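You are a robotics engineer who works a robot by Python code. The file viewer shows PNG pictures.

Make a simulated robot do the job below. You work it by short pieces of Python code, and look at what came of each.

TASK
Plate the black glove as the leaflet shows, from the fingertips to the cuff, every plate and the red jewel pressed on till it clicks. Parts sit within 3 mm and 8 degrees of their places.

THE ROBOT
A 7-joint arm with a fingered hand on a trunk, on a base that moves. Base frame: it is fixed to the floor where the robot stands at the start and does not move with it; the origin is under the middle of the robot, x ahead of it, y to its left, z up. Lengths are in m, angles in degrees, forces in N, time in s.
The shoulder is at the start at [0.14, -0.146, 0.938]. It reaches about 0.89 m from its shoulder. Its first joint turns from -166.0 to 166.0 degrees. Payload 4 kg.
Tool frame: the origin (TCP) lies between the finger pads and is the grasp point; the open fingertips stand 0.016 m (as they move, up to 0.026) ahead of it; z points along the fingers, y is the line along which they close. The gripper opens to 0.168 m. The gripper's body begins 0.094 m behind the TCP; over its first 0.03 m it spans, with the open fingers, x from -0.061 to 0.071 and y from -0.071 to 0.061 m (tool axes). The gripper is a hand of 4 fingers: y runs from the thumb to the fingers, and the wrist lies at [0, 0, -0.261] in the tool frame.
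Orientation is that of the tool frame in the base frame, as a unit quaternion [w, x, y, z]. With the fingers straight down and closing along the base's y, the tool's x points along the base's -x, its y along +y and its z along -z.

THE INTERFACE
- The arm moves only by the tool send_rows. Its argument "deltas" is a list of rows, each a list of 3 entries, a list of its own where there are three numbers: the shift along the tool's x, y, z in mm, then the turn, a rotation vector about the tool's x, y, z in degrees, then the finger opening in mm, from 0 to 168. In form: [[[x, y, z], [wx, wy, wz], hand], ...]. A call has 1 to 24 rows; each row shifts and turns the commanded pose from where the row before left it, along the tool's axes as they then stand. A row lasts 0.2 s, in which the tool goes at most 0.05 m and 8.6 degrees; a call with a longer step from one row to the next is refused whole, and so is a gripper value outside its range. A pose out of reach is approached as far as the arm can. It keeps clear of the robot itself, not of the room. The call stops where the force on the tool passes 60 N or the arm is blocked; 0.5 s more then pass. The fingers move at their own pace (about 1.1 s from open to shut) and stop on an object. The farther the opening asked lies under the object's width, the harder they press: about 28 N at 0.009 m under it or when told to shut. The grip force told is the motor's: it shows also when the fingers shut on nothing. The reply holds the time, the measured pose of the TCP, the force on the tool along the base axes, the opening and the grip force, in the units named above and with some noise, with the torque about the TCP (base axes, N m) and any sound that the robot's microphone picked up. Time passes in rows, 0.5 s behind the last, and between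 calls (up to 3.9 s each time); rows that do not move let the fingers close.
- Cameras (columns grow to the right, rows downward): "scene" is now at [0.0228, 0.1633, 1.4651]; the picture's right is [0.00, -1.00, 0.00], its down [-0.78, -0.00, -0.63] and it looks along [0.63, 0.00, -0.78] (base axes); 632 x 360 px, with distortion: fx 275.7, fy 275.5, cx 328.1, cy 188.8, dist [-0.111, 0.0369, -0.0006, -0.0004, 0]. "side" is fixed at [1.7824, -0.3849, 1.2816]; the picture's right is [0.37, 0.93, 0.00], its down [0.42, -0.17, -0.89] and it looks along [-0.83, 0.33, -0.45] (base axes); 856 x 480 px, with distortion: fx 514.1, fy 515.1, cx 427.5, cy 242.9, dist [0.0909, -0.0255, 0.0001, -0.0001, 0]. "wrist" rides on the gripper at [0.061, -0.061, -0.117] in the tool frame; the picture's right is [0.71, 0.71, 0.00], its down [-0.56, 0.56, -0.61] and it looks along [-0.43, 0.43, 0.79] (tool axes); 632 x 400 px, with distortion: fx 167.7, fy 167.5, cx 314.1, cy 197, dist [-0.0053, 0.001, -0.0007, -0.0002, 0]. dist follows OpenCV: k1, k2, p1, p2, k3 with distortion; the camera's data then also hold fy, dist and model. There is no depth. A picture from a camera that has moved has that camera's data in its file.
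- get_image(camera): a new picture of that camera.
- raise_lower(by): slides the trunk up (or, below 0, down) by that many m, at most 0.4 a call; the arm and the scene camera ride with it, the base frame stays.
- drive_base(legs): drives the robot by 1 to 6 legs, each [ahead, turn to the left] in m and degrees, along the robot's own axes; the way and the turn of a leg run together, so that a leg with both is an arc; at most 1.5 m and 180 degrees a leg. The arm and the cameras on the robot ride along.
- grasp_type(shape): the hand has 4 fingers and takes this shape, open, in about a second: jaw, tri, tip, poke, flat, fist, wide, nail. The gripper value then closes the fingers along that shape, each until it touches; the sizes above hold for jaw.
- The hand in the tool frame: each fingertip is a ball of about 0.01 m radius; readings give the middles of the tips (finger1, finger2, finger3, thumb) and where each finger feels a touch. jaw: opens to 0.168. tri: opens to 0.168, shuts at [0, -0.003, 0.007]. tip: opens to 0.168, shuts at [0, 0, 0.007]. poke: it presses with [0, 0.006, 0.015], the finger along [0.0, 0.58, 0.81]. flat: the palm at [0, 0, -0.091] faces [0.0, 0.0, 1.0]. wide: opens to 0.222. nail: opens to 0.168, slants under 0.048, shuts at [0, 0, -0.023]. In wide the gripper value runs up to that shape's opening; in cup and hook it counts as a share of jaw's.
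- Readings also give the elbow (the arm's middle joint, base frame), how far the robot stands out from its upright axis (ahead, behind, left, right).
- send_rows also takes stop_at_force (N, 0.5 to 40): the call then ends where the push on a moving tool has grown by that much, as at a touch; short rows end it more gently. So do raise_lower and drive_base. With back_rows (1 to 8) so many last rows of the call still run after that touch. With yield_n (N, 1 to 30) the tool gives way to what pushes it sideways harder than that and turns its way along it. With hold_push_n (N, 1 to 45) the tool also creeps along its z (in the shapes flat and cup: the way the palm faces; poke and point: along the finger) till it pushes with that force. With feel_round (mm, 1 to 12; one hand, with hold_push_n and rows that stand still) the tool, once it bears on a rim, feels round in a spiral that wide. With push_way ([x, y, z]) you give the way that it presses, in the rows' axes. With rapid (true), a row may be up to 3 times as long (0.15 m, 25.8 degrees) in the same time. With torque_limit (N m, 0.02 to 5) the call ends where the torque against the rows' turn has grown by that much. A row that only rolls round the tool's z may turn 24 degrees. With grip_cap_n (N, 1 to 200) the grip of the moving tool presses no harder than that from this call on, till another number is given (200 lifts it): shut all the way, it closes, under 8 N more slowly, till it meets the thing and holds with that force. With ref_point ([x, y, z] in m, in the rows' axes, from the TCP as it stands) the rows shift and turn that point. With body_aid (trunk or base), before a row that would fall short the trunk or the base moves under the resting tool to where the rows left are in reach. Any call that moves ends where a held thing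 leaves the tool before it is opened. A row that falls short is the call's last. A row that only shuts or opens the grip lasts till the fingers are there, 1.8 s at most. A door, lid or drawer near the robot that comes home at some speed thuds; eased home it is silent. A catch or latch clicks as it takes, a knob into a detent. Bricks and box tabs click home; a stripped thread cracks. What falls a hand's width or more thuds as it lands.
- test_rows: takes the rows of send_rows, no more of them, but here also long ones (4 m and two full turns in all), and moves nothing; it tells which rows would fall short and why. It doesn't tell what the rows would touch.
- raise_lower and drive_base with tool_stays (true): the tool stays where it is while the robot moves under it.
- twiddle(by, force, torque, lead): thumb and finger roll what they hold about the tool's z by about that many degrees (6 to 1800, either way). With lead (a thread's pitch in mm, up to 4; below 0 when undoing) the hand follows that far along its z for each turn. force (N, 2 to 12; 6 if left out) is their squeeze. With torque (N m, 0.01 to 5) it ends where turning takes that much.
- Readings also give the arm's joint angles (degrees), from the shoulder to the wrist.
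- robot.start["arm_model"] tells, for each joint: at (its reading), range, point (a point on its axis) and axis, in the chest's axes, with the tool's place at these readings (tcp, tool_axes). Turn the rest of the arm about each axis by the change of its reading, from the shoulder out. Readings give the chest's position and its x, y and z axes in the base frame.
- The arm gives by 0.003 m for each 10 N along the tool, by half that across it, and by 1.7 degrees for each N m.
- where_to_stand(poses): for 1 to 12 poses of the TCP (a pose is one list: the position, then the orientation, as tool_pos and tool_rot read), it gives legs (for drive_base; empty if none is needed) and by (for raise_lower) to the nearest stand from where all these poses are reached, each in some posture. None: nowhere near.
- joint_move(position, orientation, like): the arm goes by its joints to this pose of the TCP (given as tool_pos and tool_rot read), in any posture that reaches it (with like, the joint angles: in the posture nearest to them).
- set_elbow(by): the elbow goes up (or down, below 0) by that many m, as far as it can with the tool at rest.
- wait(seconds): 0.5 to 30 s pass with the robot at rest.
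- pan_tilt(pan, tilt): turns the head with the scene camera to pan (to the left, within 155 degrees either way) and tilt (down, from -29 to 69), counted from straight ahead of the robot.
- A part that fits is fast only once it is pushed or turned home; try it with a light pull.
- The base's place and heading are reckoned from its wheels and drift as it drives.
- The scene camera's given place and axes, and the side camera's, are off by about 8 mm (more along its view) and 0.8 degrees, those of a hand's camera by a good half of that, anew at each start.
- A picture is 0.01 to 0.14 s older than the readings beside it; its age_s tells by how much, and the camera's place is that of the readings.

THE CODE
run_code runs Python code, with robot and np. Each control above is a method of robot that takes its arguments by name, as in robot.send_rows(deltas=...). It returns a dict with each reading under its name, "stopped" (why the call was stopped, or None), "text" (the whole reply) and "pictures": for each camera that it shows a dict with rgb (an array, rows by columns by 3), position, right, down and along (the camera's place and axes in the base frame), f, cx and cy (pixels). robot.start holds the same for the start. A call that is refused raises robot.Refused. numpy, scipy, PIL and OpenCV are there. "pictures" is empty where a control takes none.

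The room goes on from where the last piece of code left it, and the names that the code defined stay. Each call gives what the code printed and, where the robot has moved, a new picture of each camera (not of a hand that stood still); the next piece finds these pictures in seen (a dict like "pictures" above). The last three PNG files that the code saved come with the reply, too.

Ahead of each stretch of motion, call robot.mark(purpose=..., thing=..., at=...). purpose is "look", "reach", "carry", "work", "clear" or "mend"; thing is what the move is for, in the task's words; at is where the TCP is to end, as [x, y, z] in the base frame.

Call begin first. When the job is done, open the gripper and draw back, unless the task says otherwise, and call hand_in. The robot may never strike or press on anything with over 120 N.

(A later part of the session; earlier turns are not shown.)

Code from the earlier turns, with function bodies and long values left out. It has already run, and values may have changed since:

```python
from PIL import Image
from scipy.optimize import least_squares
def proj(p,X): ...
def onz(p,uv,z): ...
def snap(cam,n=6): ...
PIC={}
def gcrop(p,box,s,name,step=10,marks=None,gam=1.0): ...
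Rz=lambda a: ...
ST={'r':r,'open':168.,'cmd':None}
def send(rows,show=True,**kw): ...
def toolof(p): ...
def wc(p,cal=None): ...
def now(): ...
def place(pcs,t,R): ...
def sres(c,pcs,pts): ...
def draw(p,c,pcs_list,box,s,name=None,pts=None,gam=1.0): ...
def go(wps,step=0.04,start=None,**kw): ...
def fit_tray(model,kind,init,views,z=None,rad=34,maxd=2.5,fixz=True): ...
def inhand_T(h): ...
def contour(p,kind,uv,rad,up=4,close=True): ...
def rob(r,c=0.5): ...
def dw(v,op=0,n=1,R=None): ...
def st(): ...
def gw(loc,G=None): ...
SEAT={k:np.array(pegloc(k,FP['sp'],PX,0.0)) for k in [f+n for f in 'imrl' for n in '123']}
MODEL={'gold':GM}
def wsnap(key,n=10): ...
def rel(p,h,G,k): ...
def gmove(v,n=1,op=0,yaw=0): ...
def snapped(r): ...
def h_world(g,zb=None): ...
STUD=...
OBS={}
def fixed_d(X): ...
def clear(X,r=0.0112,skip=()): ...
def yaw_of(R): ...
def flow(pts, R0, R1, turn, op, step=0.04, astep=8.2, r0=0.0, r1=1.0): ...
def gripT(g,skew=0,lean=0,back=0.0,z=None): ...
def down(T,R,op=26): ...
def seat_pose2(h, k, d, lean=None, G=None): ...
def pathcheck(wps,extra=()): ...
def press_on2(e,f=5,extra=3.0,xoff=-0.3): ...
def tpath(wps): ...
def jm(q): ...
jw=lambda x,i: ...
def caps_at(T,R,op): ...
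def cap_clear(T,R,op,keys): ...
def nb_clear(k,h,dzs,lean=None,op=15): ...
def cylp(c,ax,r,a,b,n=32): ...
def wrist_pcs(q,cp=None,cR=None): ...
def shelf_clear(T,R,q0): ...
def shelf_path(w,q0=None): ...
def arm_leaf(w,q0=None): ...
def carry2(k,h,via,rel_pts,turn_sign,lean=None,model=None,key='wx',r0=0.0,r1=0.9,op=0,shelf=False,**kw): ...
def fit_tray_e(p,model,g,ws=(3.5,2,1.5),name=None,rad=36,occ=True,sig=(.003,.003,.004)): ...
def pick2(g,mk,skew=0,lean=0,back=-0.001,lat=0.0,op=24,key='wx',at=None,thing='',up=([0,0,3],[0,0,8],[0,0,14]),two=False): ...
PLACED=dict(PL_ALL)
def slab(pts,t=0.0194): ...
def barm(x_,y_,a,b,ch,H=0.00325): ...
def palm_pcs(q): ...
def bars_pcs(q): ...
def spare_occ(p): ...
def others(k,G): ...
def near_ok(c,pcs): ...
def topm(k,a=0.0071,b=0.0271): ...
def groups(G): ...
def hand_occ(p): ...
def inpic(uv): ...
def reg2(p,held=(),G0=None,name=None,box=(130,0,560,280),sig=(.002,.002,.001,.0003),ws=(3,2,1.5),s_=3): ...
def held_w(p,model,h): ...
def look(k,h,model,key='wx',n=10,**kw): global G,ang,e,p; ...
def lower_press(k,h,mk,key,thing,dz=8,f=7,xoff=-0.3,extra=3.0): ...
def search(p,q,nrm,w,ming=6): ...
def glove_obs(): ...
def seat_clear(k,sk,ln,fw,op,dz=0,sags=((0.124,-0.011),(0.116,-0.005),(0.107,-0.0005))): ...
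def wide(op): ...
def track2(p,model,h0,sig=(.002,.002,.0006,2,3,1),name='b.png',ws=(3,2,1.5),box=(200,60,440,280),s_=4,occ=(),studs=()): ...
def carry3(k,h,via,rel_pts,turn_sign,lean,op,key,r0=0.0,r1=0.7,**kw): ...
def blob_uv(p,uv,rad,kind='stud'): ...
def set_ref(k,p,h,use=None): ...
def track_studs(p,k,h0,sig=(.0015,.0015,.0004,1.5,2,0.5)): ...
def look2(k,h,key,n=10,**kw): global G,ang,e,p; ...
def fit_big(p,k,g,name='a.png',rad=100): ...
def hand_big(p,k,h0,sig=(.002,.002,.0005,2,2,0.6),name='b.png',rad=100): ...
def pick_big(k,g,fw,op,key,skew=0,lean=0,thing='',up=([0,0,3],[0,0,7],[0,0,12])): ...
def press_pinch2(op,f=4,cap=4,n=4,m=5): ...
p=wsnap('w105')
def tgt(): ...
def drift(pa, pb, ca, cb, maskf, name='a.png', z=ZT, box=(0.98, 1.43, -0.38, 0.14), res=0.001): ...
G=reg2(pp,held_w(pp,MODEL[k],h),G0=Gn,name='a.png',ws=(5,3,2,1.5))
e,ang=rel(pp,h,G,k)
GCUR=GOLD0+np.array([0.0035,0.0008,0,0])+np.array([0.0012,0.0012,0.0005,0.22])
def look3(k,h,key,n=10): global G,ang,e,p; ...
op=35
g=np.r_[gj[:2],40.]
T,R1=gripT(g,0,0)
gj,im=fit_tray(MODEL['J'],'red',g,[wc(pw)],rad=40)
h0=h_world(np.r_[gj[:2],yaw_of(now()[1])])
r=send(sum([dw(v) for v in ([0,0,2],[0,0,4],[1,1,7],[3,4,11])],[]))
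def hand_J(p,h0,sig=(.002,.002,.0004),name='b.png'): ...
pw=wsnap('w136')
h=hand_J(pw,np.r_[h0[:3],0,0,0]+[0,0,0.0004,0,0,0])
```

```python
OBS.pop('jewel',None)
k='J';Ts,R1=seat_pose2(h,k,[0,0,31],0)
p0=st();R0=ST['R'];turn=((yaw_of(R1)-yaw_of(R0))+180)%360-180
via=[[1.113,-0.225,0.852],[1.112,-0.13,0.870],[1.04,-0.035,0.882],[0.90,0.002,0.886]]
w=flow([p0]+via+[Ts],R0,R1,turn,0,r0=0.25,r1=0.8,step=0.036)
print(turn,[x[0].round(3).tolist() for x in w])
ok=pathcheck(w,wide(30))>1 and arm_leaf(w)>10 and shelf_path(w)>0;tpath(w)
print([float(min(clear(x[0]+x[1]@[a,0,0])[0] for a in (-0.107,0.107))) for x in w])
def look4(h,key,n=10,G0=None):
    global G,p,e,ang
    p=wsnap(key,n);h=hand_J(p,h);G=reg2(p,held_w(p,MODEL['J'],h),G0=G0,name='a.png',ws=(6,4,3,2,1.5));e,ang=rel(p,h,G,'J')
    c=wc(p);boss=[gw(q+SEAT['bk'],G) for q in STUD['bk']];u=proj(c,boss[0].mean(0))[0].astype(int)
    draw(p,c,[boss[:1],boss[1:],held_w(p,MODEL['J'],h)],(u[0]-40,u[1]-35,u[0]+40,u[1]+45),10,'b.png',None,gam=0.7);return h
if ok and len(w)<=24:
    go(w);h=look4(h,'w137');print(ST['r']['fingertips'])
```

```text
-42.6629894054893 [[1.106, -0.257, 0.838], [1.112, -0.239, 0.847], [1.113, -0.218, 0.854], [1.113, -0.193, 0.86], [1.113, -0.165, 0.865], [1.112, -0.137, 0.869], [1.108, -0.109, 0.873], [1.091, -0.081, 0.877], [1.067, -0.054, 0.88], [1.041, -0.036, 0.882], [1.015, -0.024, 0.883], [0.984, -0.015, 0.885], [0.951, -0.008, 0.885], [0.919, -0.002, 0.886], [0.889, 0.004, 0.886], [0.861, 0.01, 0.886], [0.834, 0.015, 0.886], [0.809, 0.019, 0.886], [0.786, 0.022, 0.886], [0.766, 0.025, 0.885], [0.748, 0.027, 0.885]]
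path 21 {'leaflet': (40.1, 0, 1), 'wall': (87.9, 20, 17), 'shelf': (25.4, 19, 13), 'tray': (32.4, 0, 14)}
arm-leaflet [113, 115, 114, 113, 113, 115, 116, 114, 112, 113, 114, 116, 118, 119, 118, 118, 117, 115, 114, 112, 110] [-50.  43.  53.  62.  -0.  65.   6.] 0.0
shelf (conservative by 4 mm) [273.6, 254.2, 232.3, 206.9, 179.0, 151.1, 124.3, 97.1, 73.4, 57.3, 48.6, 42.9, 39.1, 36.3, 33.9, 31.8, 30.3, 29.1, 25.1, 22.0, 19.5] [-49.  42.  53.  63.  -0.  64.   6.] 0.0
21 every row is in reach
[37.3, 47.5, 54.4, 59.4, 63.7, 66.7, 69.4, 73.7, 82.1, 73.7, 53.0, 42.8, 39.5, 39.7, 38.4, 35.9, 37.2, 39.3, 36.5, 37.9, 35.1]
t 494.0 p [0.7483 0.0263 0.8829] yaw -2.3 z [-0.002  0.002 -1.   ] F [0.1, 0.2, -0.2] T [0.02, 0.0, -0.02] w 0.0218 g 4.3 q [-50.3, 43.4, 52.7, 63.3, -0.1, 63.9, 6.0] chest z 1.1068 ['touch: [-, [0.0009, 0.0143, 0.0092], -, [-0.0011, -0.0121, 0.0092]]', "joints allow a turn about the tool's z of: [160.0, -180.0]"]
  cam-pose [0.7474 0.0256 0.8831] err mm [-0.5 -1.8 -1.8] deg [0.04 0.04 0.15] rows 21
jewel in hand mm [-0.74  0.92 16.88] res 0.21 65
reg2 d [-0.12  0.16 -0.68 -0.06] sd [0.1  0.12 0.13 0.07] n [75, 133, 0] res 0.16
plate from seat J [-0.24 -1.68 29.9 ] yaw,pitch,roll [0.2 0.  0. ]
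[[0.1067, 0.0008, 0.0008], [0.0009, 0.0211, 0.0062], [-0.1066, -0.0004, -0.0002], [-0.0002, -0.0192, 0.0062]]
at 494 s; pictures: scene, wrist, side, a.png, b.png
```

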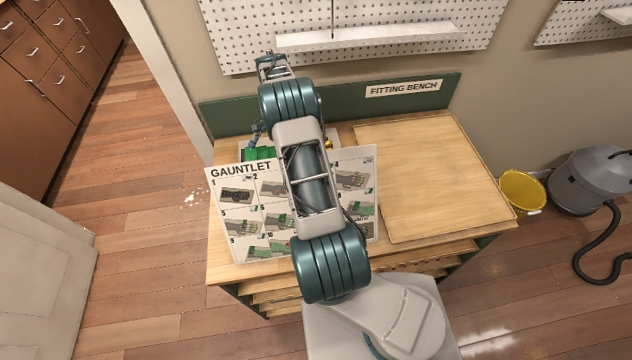

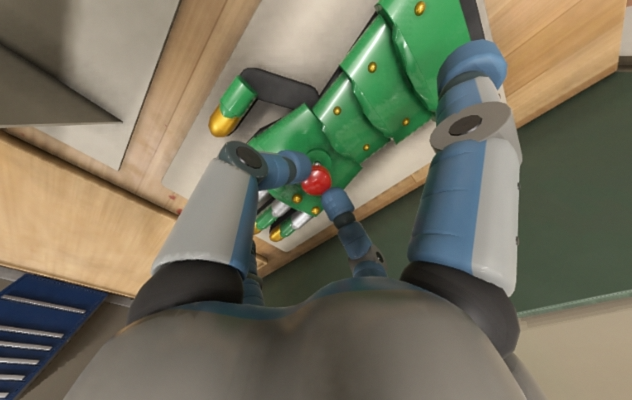

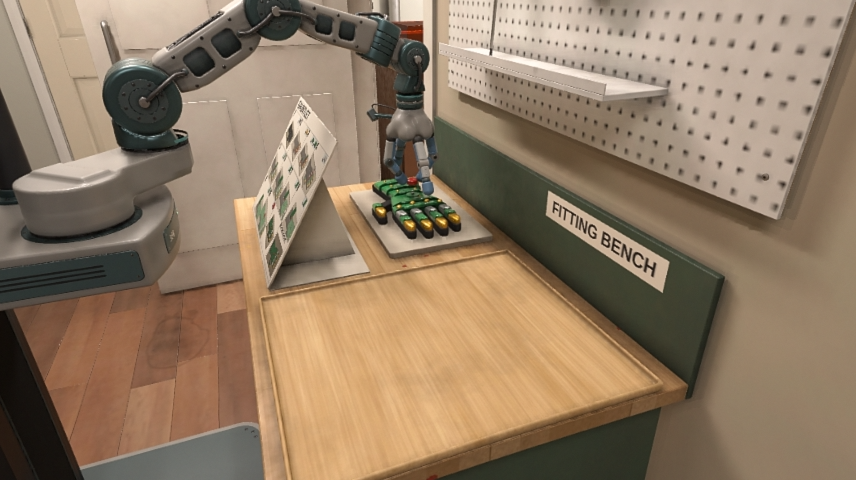

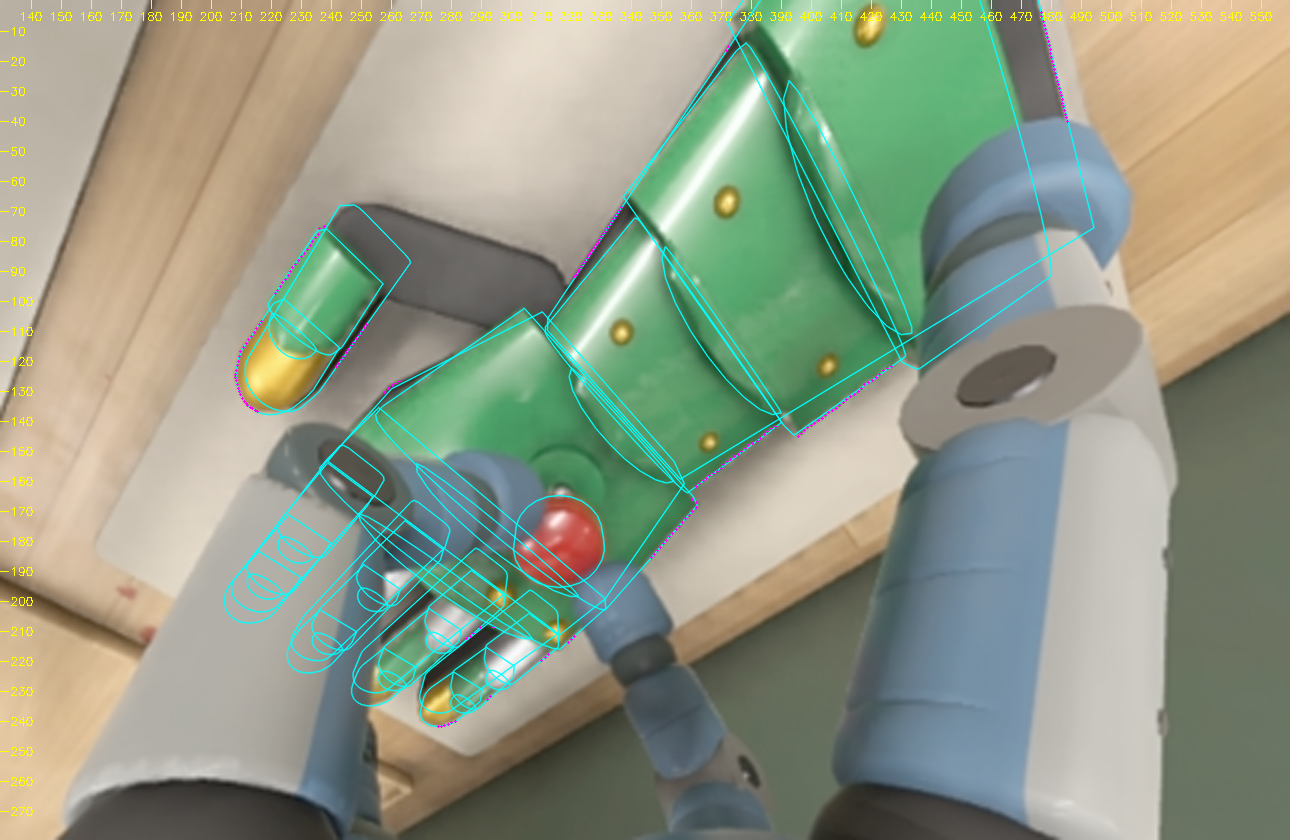

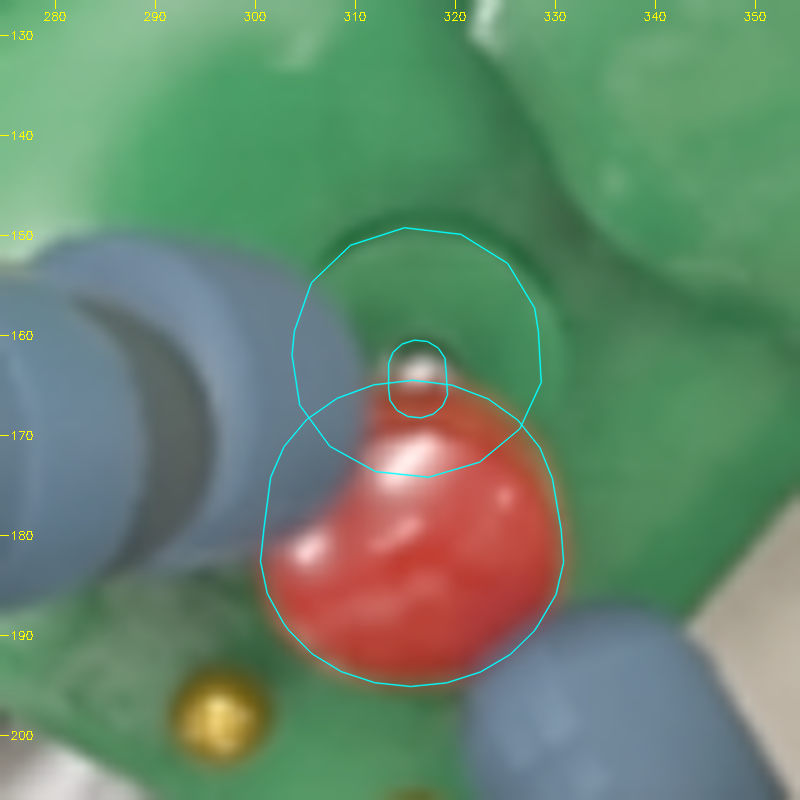

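```python
G137=G.copy();e137=e.copy();PL_all=dict(PLACED);ims=[]
cases=[('w115','c1',[0.0024,0.0016,0.0177,0.6,4.1,-0.3]),('w116','c1',[0.0024,0.0016,0.0177,0.6,4.1,-0.3]),('w117','c1',[0.002,0.0021,0.0176,0.5,4.1,-0.2]),('w124','c2',[0.0039,0.0016,0.0171,-0.1,6.3,-0.5]),('w129','c3',[0.0019,0.0022,0.0165,0.1,6.3,0.1]),('w132',None,None)]
for key,kk,hh in cases:
    PLACED.clear();PLACED.update({a:b for a,b in PL_all.items() if kk is None or a not in ('c1','c2','c3')[('c1','c2','c3').index(kk):]})
    pp=PIC[key];Gn=reg2(pp,held_w(pp,MODEL[kk],np.array(hh)) if kk else (),ws=(6,4,3,2,1.5));c=wc(pp)
    X=gw(SEAT['bk']+[0,0,0.0227],Gn);uv=proj(c,X)[0];u=blob_uv(pp,uv,3.0)
    if u is not None:
        u=blob_uv(pp,u,3.0);Y=onz(c,[u],X[2])[0];print(key,'stud offset mm',(((Y-X)@Rz(Gn[3]))*1000).round(2),(u-uv).round(2))
    boss=[gw(q+SEAT['bk'],Gn) for q in STUD['bk']];ui=uv.astype(int)
    ims.append(draw(pp,c,[boss[:1],boss[1:]],(ui[0]-22,ui[1]-24,ui[0]+22,ui[1]+20),10,None,None,gam=0.7))
PLACED.clear();PLACED.update(PL_all)
Image.fromarray(np.vstack([np.hstack(ims[:3]),np.hstack(ims[3:])])).save('a.png')
```

```text
reg2 d [0.11 1.21 0.24 0.  ] sd [0.06 0.21 0.15 0.06] n [178, 28, 71] res 0.1
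w115 stud offset mm [1.9  1.55 0.  ] [0.11 1.65]
reg2 d [-0.13 -0.    0.33  0.01] sd [0.07 0.2  0.15 0.06] n [179, 27, 77] res 0.1
w116 stud offset mm [1.79 1.61 0.  ] [0.2  1.67]
reg2 d [-0.11 -0.12 -0.28  0.05] sd [0.06 0.2  0.14 0.06] n [174, 29, 87] res 0.12
w117 stud offset mm [2.25 1.92 0.  ] [0.2  2.04]
reg2 d [-1.53 -1.25  1.39 -0.22] sd [0.04 0.22 0.18 0.06] n [178, 37, 50] res 0.13
w124 stud offset mm [1.1  1.29 0.  ] [0.44 0.94]
reg2 d [-1.93 -0.98  2.35 -0.14] sd [0.11 0.35 0.32 0.08] n [111, 30, 0] res 0.12
w129 stud offset mm [2.36 1.55 0.  ] [0.16 1.24]
reg2 d [-1.   -0.78  0.58 -0.19] sd [0.1  0.32 0.29 0.08] n [98, 135, 0] res 0.16
w132 stud offset mm [1.55 0.95 0.  ] [0.03 0.8 ]
at 494 s; pictures: a.png
```

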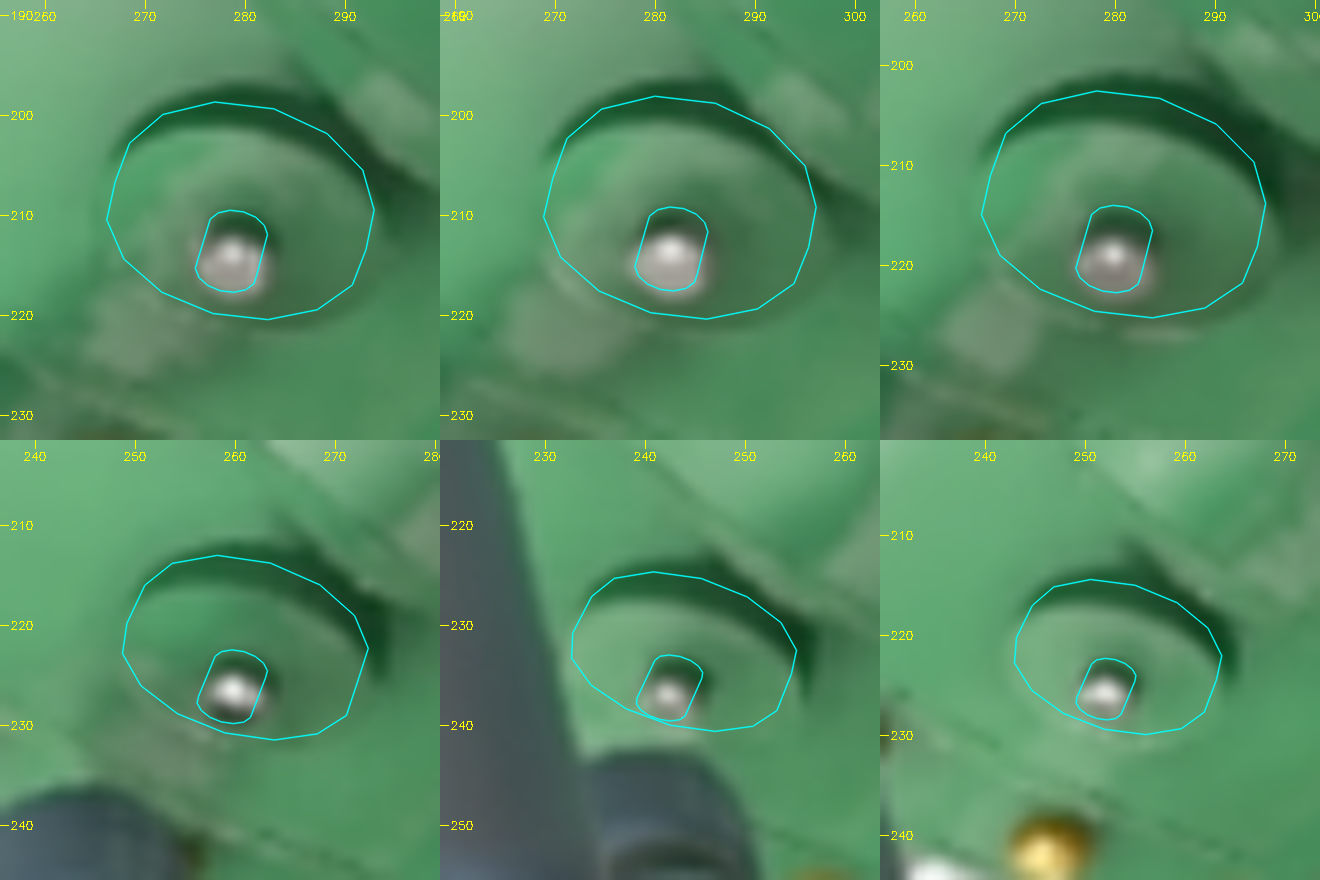

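```python
E=e137*1000;st()
r=send(gmove([-0.2-E[0],0.4-E[1],-12],1)+gmove([0,0,-6.5],1)+gmove([0,0,-3],1))
h=look4(h,'w138',G0=G137)
```

```text
t 494.9 p [0.7468 0.0265 0.8608] yaw -2.2 z [-0.002  0.002 -1.   ] F [-0.1, -0.1, 0.2] T [0.02, 0.03, -0.02] w 0.0218 g 3.8 q [-50.0, 43.0, 55.0, 63.6, -0.3, 61.4, 6.2] chest z 1.1068 ['touch: [-, [0.0005, 0.0141, 0.0086], -, [-0.0019, -0.0119, 0.0091]]', "joints allow a turn about the tool's z of: [160.0, -180.0]"]
jewel in hand mm [-0.74  0.9  16.89] res 0.21 68
reg2 d [ 0.42  1.42 -0.42  0.05] sd [0.09 0.1  0.11 0.05] n [118, 141, 0] res 0.18
plate from seat J [-0.45 -0.55  8.14] yaw,pitch,roll [0.3 0.1 0.1]
at 495 s; pictures: scene, wrist, side, a.png, b.png
```

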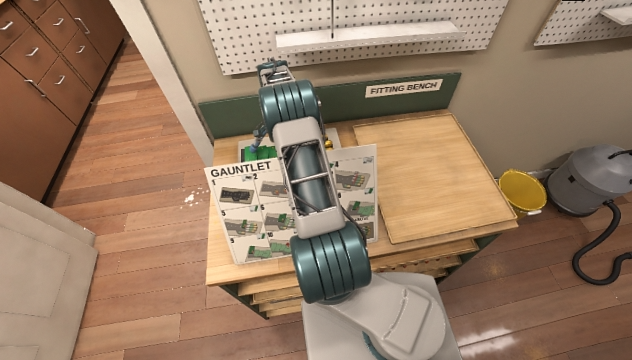

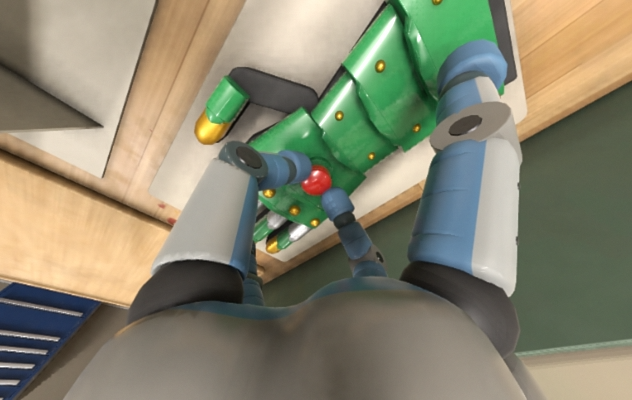

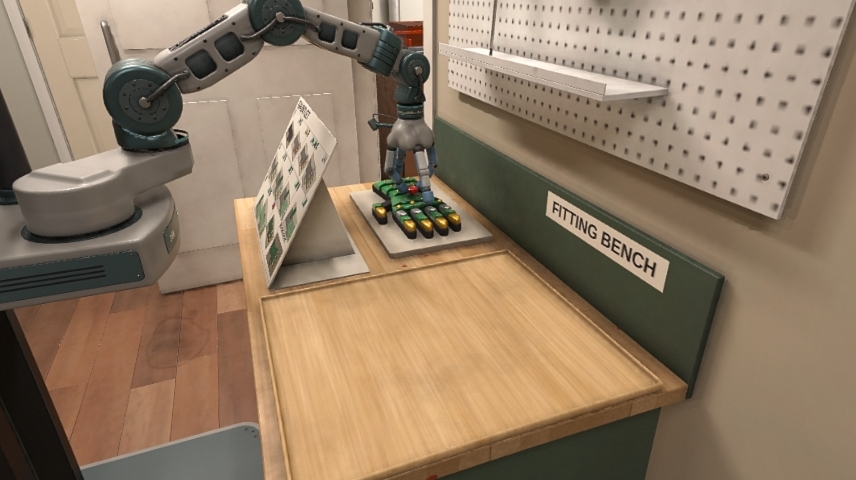

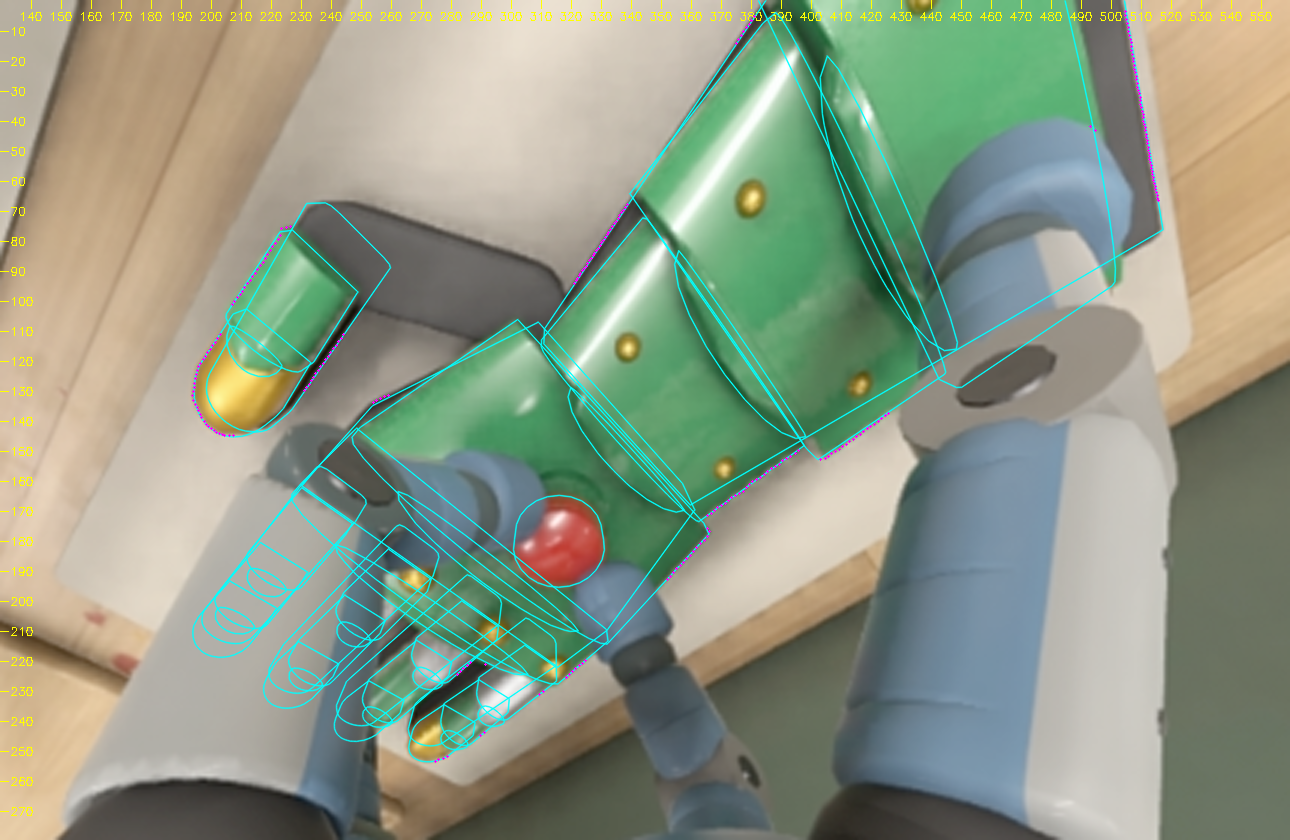

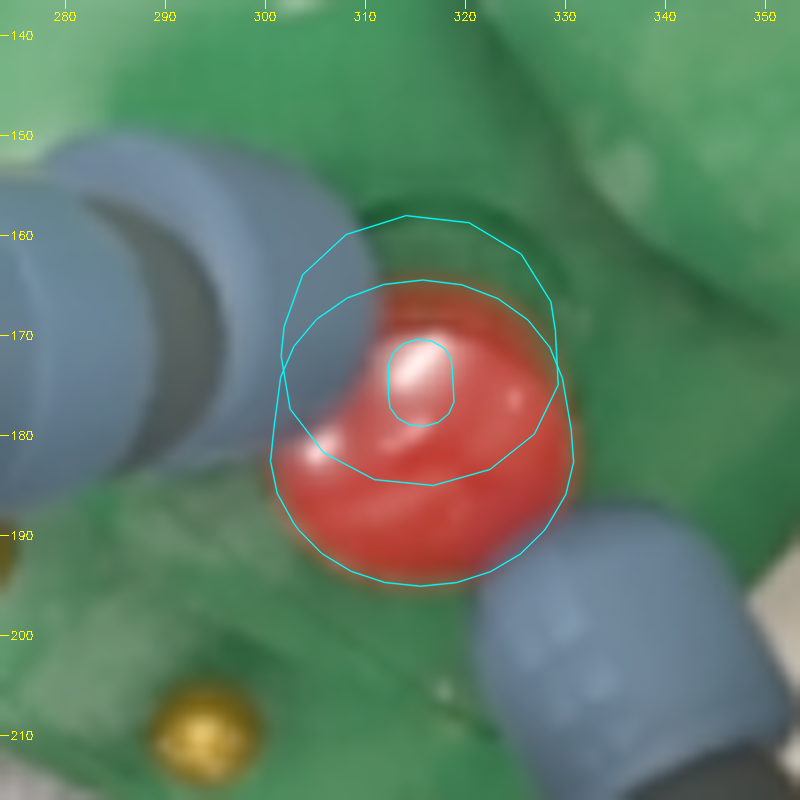

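```python
robot.mark(purpose='work',thing='red jewel',at=[float(v) for v in st()-[0,0,0.009]])
G138=G.copy()
r=send(gmove([0.2,0.9,-1],1)+gmove([0,0,-11],11),stop_at_force=9);print('SNAP' if snapped(r) else 'NO SNAP',r['fingertips'])
h=look4(h,'w139',G0=G138)
```

```text
t 497.6 p [0.7462 0.029  0.8548] yaw -2.2 z [-0.004  0.004 -1.   ] F [0.3, -4.0, 9.0] T [-0.03, -0.01, -0.03] w 0.0229 g 3.7 q [-49.6, 42.5, 56.1, 63.2, -0.3, 60.4, 6.3] chest z 1.1062 ['touch: [-, [0.0005, 0.0112, 0.0064], -, [-0.0007, -0.0134, 0.0064]]', "joints allow a turn about the tool's z of: [160.0, -180.0]", 'heard: snap']
SNAP [[0.1067, 0.0008, 0.0008], [0.0003, 0.0184, 0.0044], [-0.1066, -0.0004, -0.0002], [0.0, -0.0203, 0.0072]]
jewel in hand mm [-1.76  0.55 16.77] res 0.28 67
reg2 d [-0.31 -0.32  0.59 -0.16] sd [0.07 0.08 0.1  0.04] n [128, 287, 0] res 0.27
plate from seat J [0.25 0.7  1.03] yaw,pitch,roll [0.4 0.2 0.3]
at 498 s; pictures: scene, wrist, side, a.png, b.png
```

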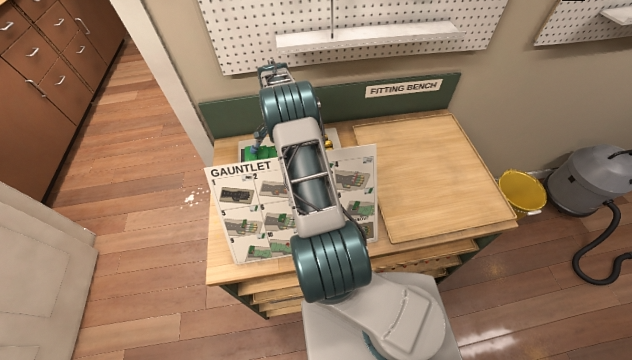

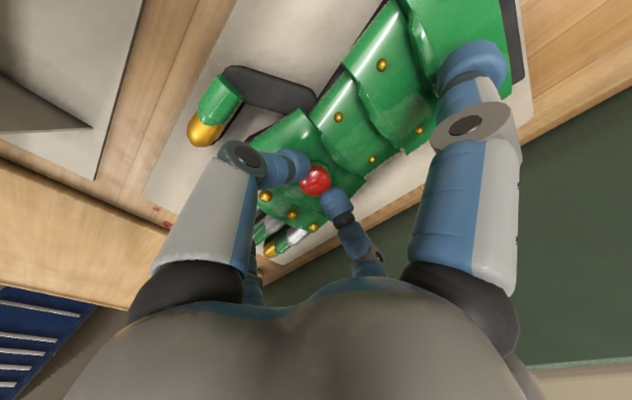

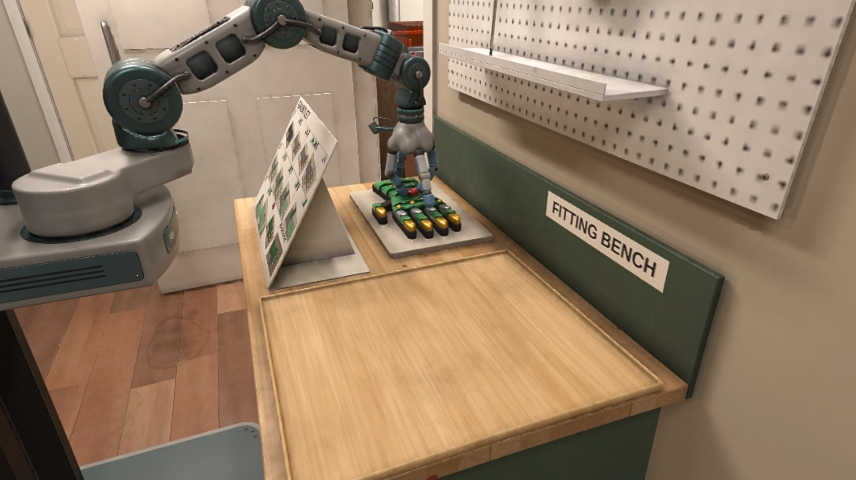

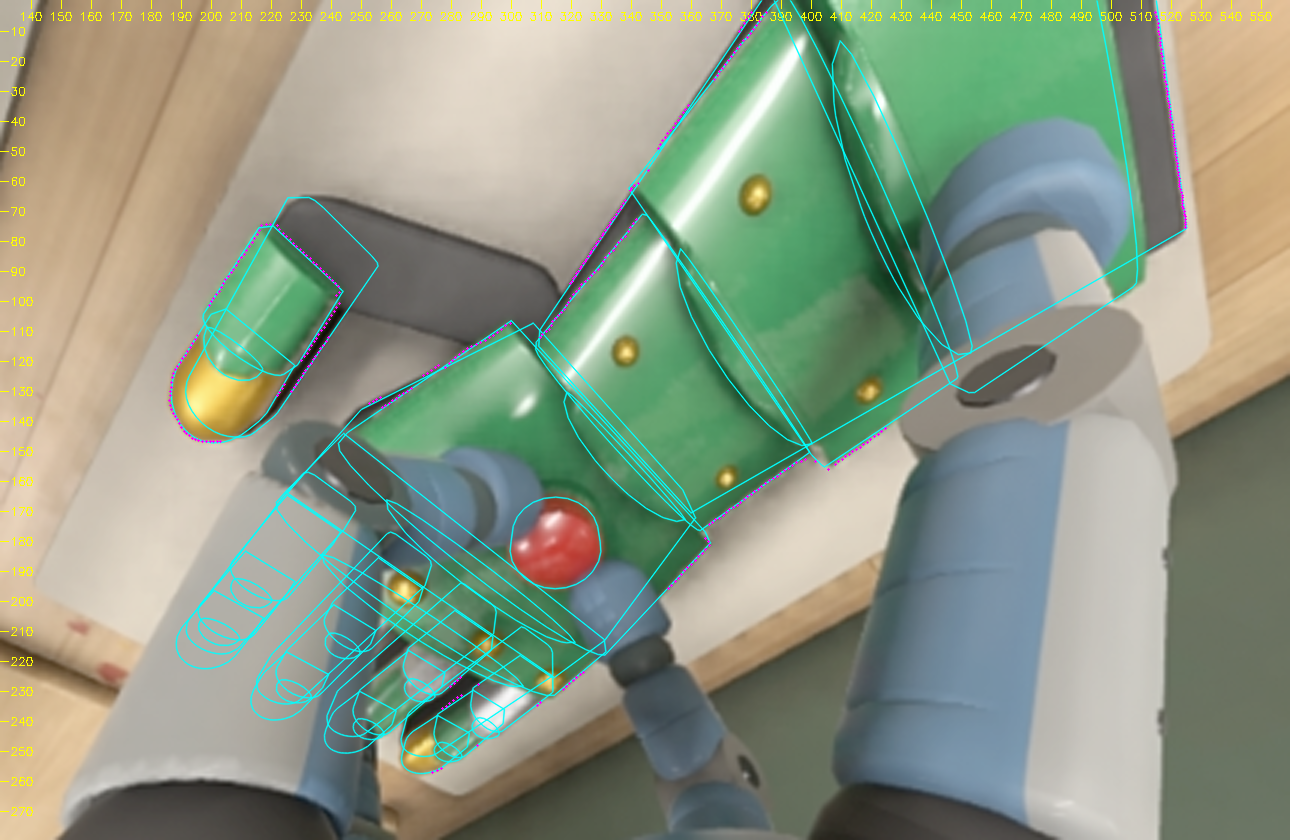

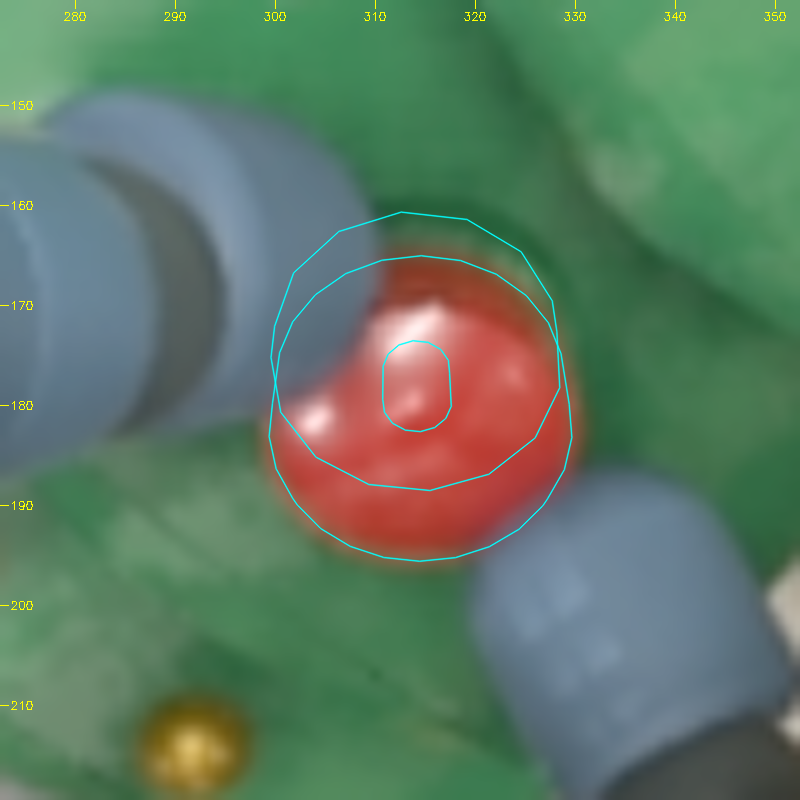

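```python
st();r=send(gmove([0,-0.5,3],1)+gmove([0,0,2],2));print(r['contact_force'],r['fingertips'])
p0=st();R0=ST['R']
robot.mark(purpose='clear',thing='red jewel',at=[1.12,-0.10,0.92])
w=[(p0+[0,0,0.004],R0,45),(p0+[0,0,0.026],R0,45)]+flow([p0+[0,0,0.026],[0.80,0.015,0.892],[0.90,-0.005,0.897]],R0,R0,0,60,step=0.04)
ok=pathcheck(w,wide(60))>1 and arm_leaf(w)>10 and shelf_path(w)>0
if ok:
    go(w);pw=wsnap('w140');PIC['s_end']=snap('scene',10);PIC['side_end']=snap('side',10)
    Gf=reg2(pw,(),G0=GCUR,name=None,ws=(6,4,3,2,1.5));c=wc(pw)
    Image.fromarray(gcrop(pw,(200,0,520,240),4,None,20,gam=0.8)).save('b.png')
    draw(pw,c,[groups(Gf)[1],[gw(q+SEAT['J'],Gf) for q in MODEL['J']]],(200,0,520,240),4,'a.png',None,gam=0.8)
```

```text
t 498.5 p [0.7469 0.0276 0.8555] yaw -2.2 z [-0.002  0.004 -1.   ] F [0.4, -0.5, 1.5] T [0.04, 0.01, -0.01] w 0.0226 g 4.3 q [-49.7, 42.6, 55.7, 63.5, -0.3, 60.6, 6.3] chest z 1.1071 ['touch: [-, [0.0008, 0.0128, 0.008], -, [-0.0007, -0.0118, 0.0074]]', "joints allow a turn about the tool's z of: [160.0, -180.0]"]
[0.4, -0.5, 1.5] [[0.1067, 0.0008, 0.0008], [-0.0003, 0.0205, 0.006], [-0.1066, -0.0004, -0.0002], [0.0, -0.0203, 0.0072]]
path 7 {'leaflet': (82.5, 6, 11), 'wall': (80.0, 0, 17), 'shelf': (27.7, 1, 13)}
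arm-leaflet [96, 108, 115, 120, 123, 125, 125] [-46.  56.  45.  75.  -0.  60. -11.] 0.0
shelf (conservative by 4 mm) [26.5, 19.1, 25.1, 33.9, 37.8, 40.3, 41.6] [-45.  56.  44.  76.  -0.  60. -11.] 0.0
t 500.3 p [ 0.9023 -0.0077  0.8975] yaw -2.2 z [-0.006  0.004 -1.   ] F [-0.1, 0.3, 0.3] T [0.02, 0.02, 0.0] w 0.059 g 0.1 q [-46.4, 57.2, 44.6, 75.4, -0.6, 59.9, -11.4] chest z 1.1078 ["joints allow a turn about the tool's z of: [180.0, -160.0]"]
  cam-pose [ 0.9021 -0.0075  0.896 ] err mm [ 2.1 -2.5 -1. ] deg [0.12 0.12 0.05] rows 7
reg2 d [ 0.44 -0.61 -0.65 -0.24] sd [0.1  0.08 0.18 0.04] n [163, 243, 0] res 0.14
at 500 s; pictures: scene, wrist, side, b.png, a.png
```

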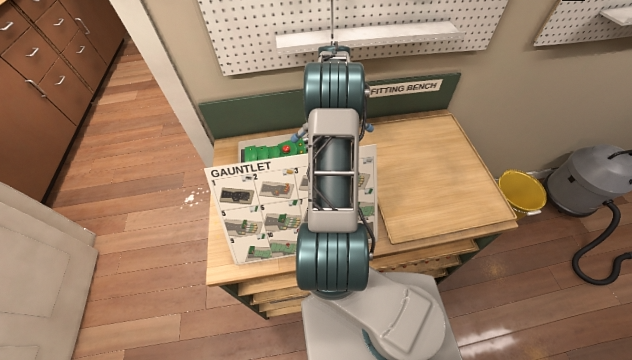

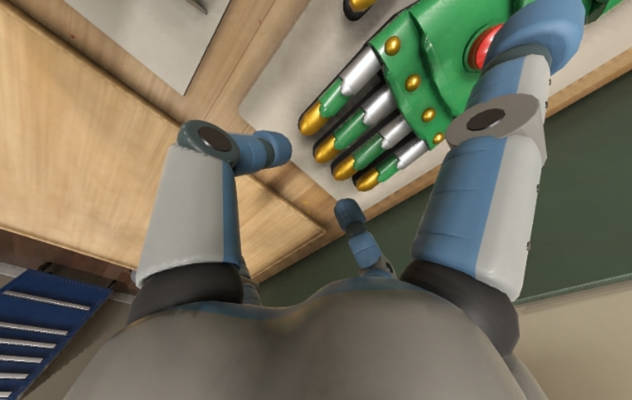

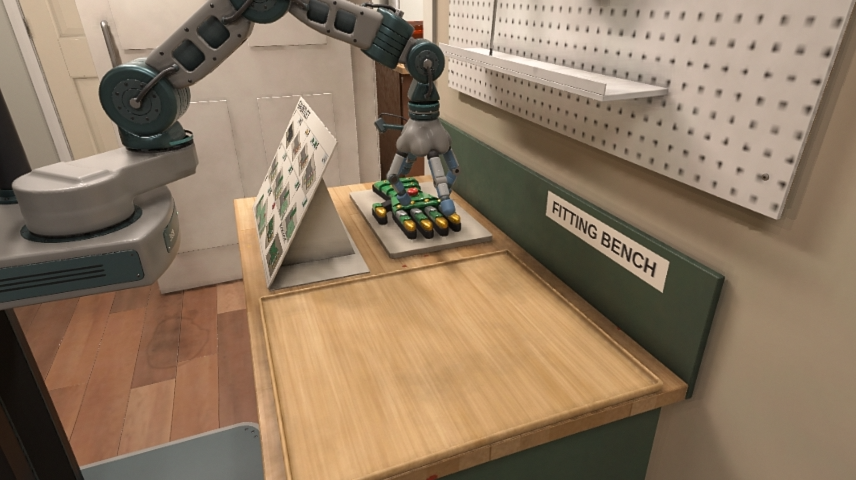

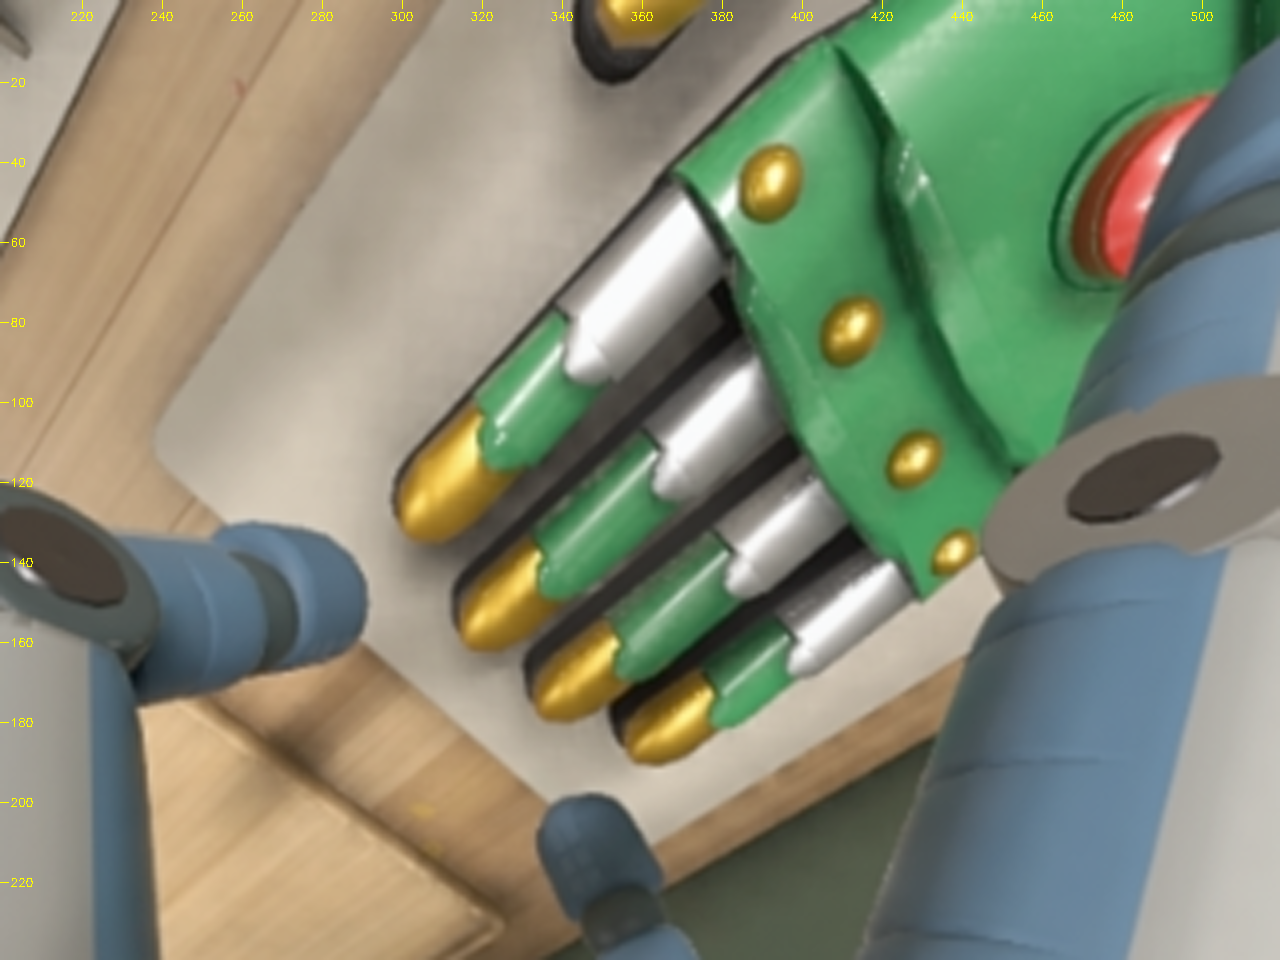

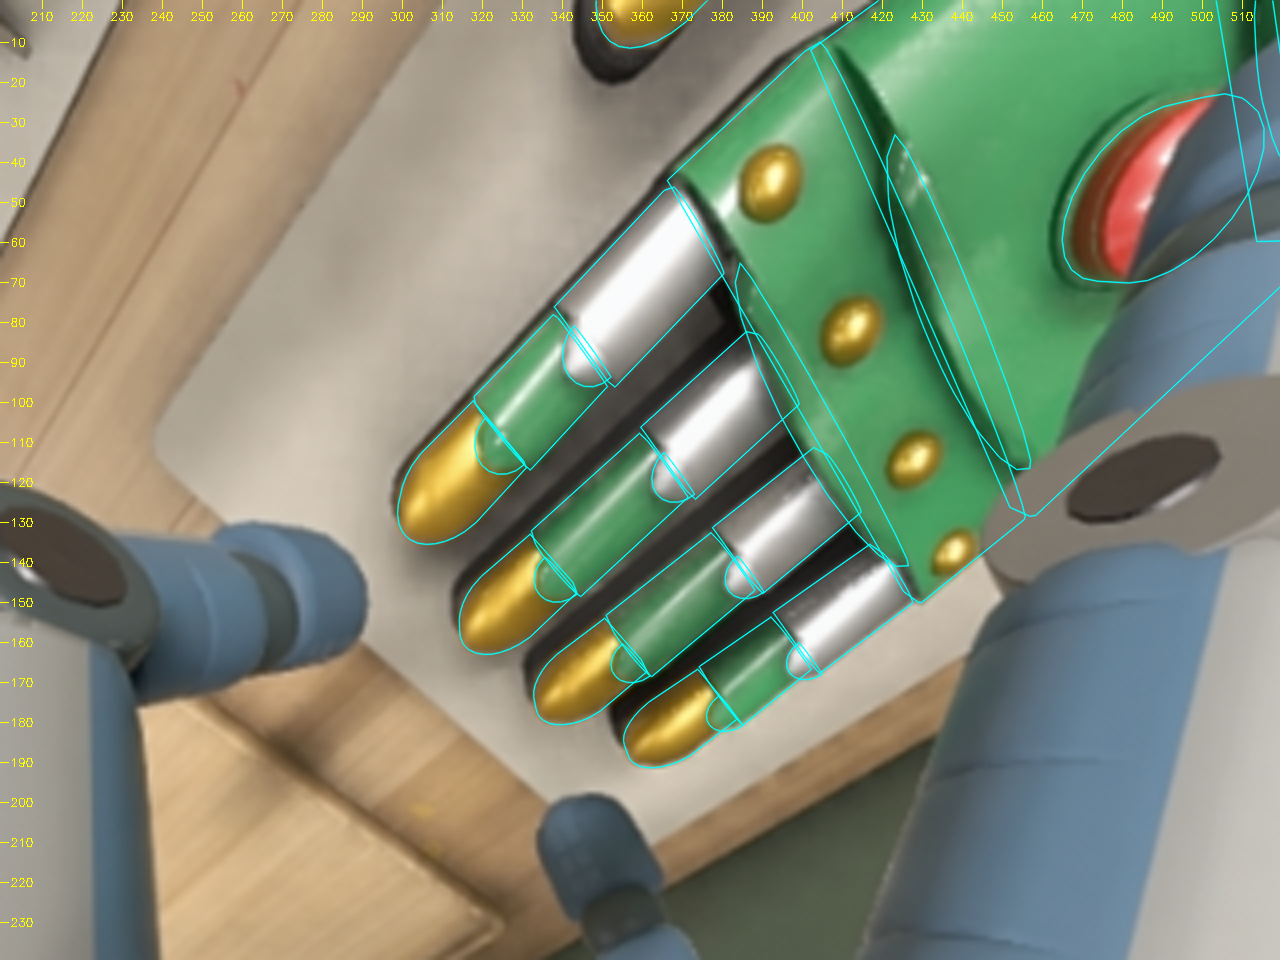

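```python
p0=st();R0=ST['R']
w=flow([p0,[1.04,-0.04,0.905],[1.15,-0.12,0.925]],R0,R0,0,100,step=0.04)
ok=pathcheck(w,wide(100))>1 and arm_leaf(w)>10 and shelf_path(w)>0
if ok:
    robot.mark(purpose='clear',thing='glove',at=[1.15,-0.12,0.925])
    go(w)
PIC['s_end']=snap('scene',12);PIC['side_end']=snap('side',12)
Image.fromarray(gcrop(PIC['side_end'],(340,165,510,265),8,None,20,gam=0.9)).save('a.png')
Image.fromarray(gcrop(PIC['s_end'],(195,120,395,275),6,None,20,gam=1.0)).save('b.png')
```

```text
path 9 {'leaflet': (47.2, 5, 11), 'wall': (100.2, 0, 17), 'shelf': (51.8, 0, 13)}
arm-leaflet [125, 125, 125, 125, 128, 134, 143, 154, 163] [-31.  73.  38.  80.  -1.  62. -43.] 0.0
shelf (conservative by 4 mm) [43.6, 45.2, 49.8, 57.2, 66.7, 81.2, 99.0, 116.9, 132.2] [-31.  74.  38.  80.  -1.  62. -43.] 0.0
t 502.6 p [ 1.1453 -0.1199  0.9267] yaw -2.2 z [-0.004  0.004 -1.   ] F [-0.6, 0.2, 0.2] T [0.02, -0.01, 0.04] w 0.0998 g 0.0 q [-32.8, 74.8, 38.5, 79.7, -0.7, 61.8, -42.5] chest z 1.108 ["joints allow a turn about the tool's z of: [210.0, -130.0]"]
  cam-pose [ 1.1457 -0.1188  0.9268] err mm [-4.3  1.2  1.8] deg [ 0.12 -0.06 -0.02] rows 9
at 503 s; pictures: scene, wrist, side, a.png, b.png
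```

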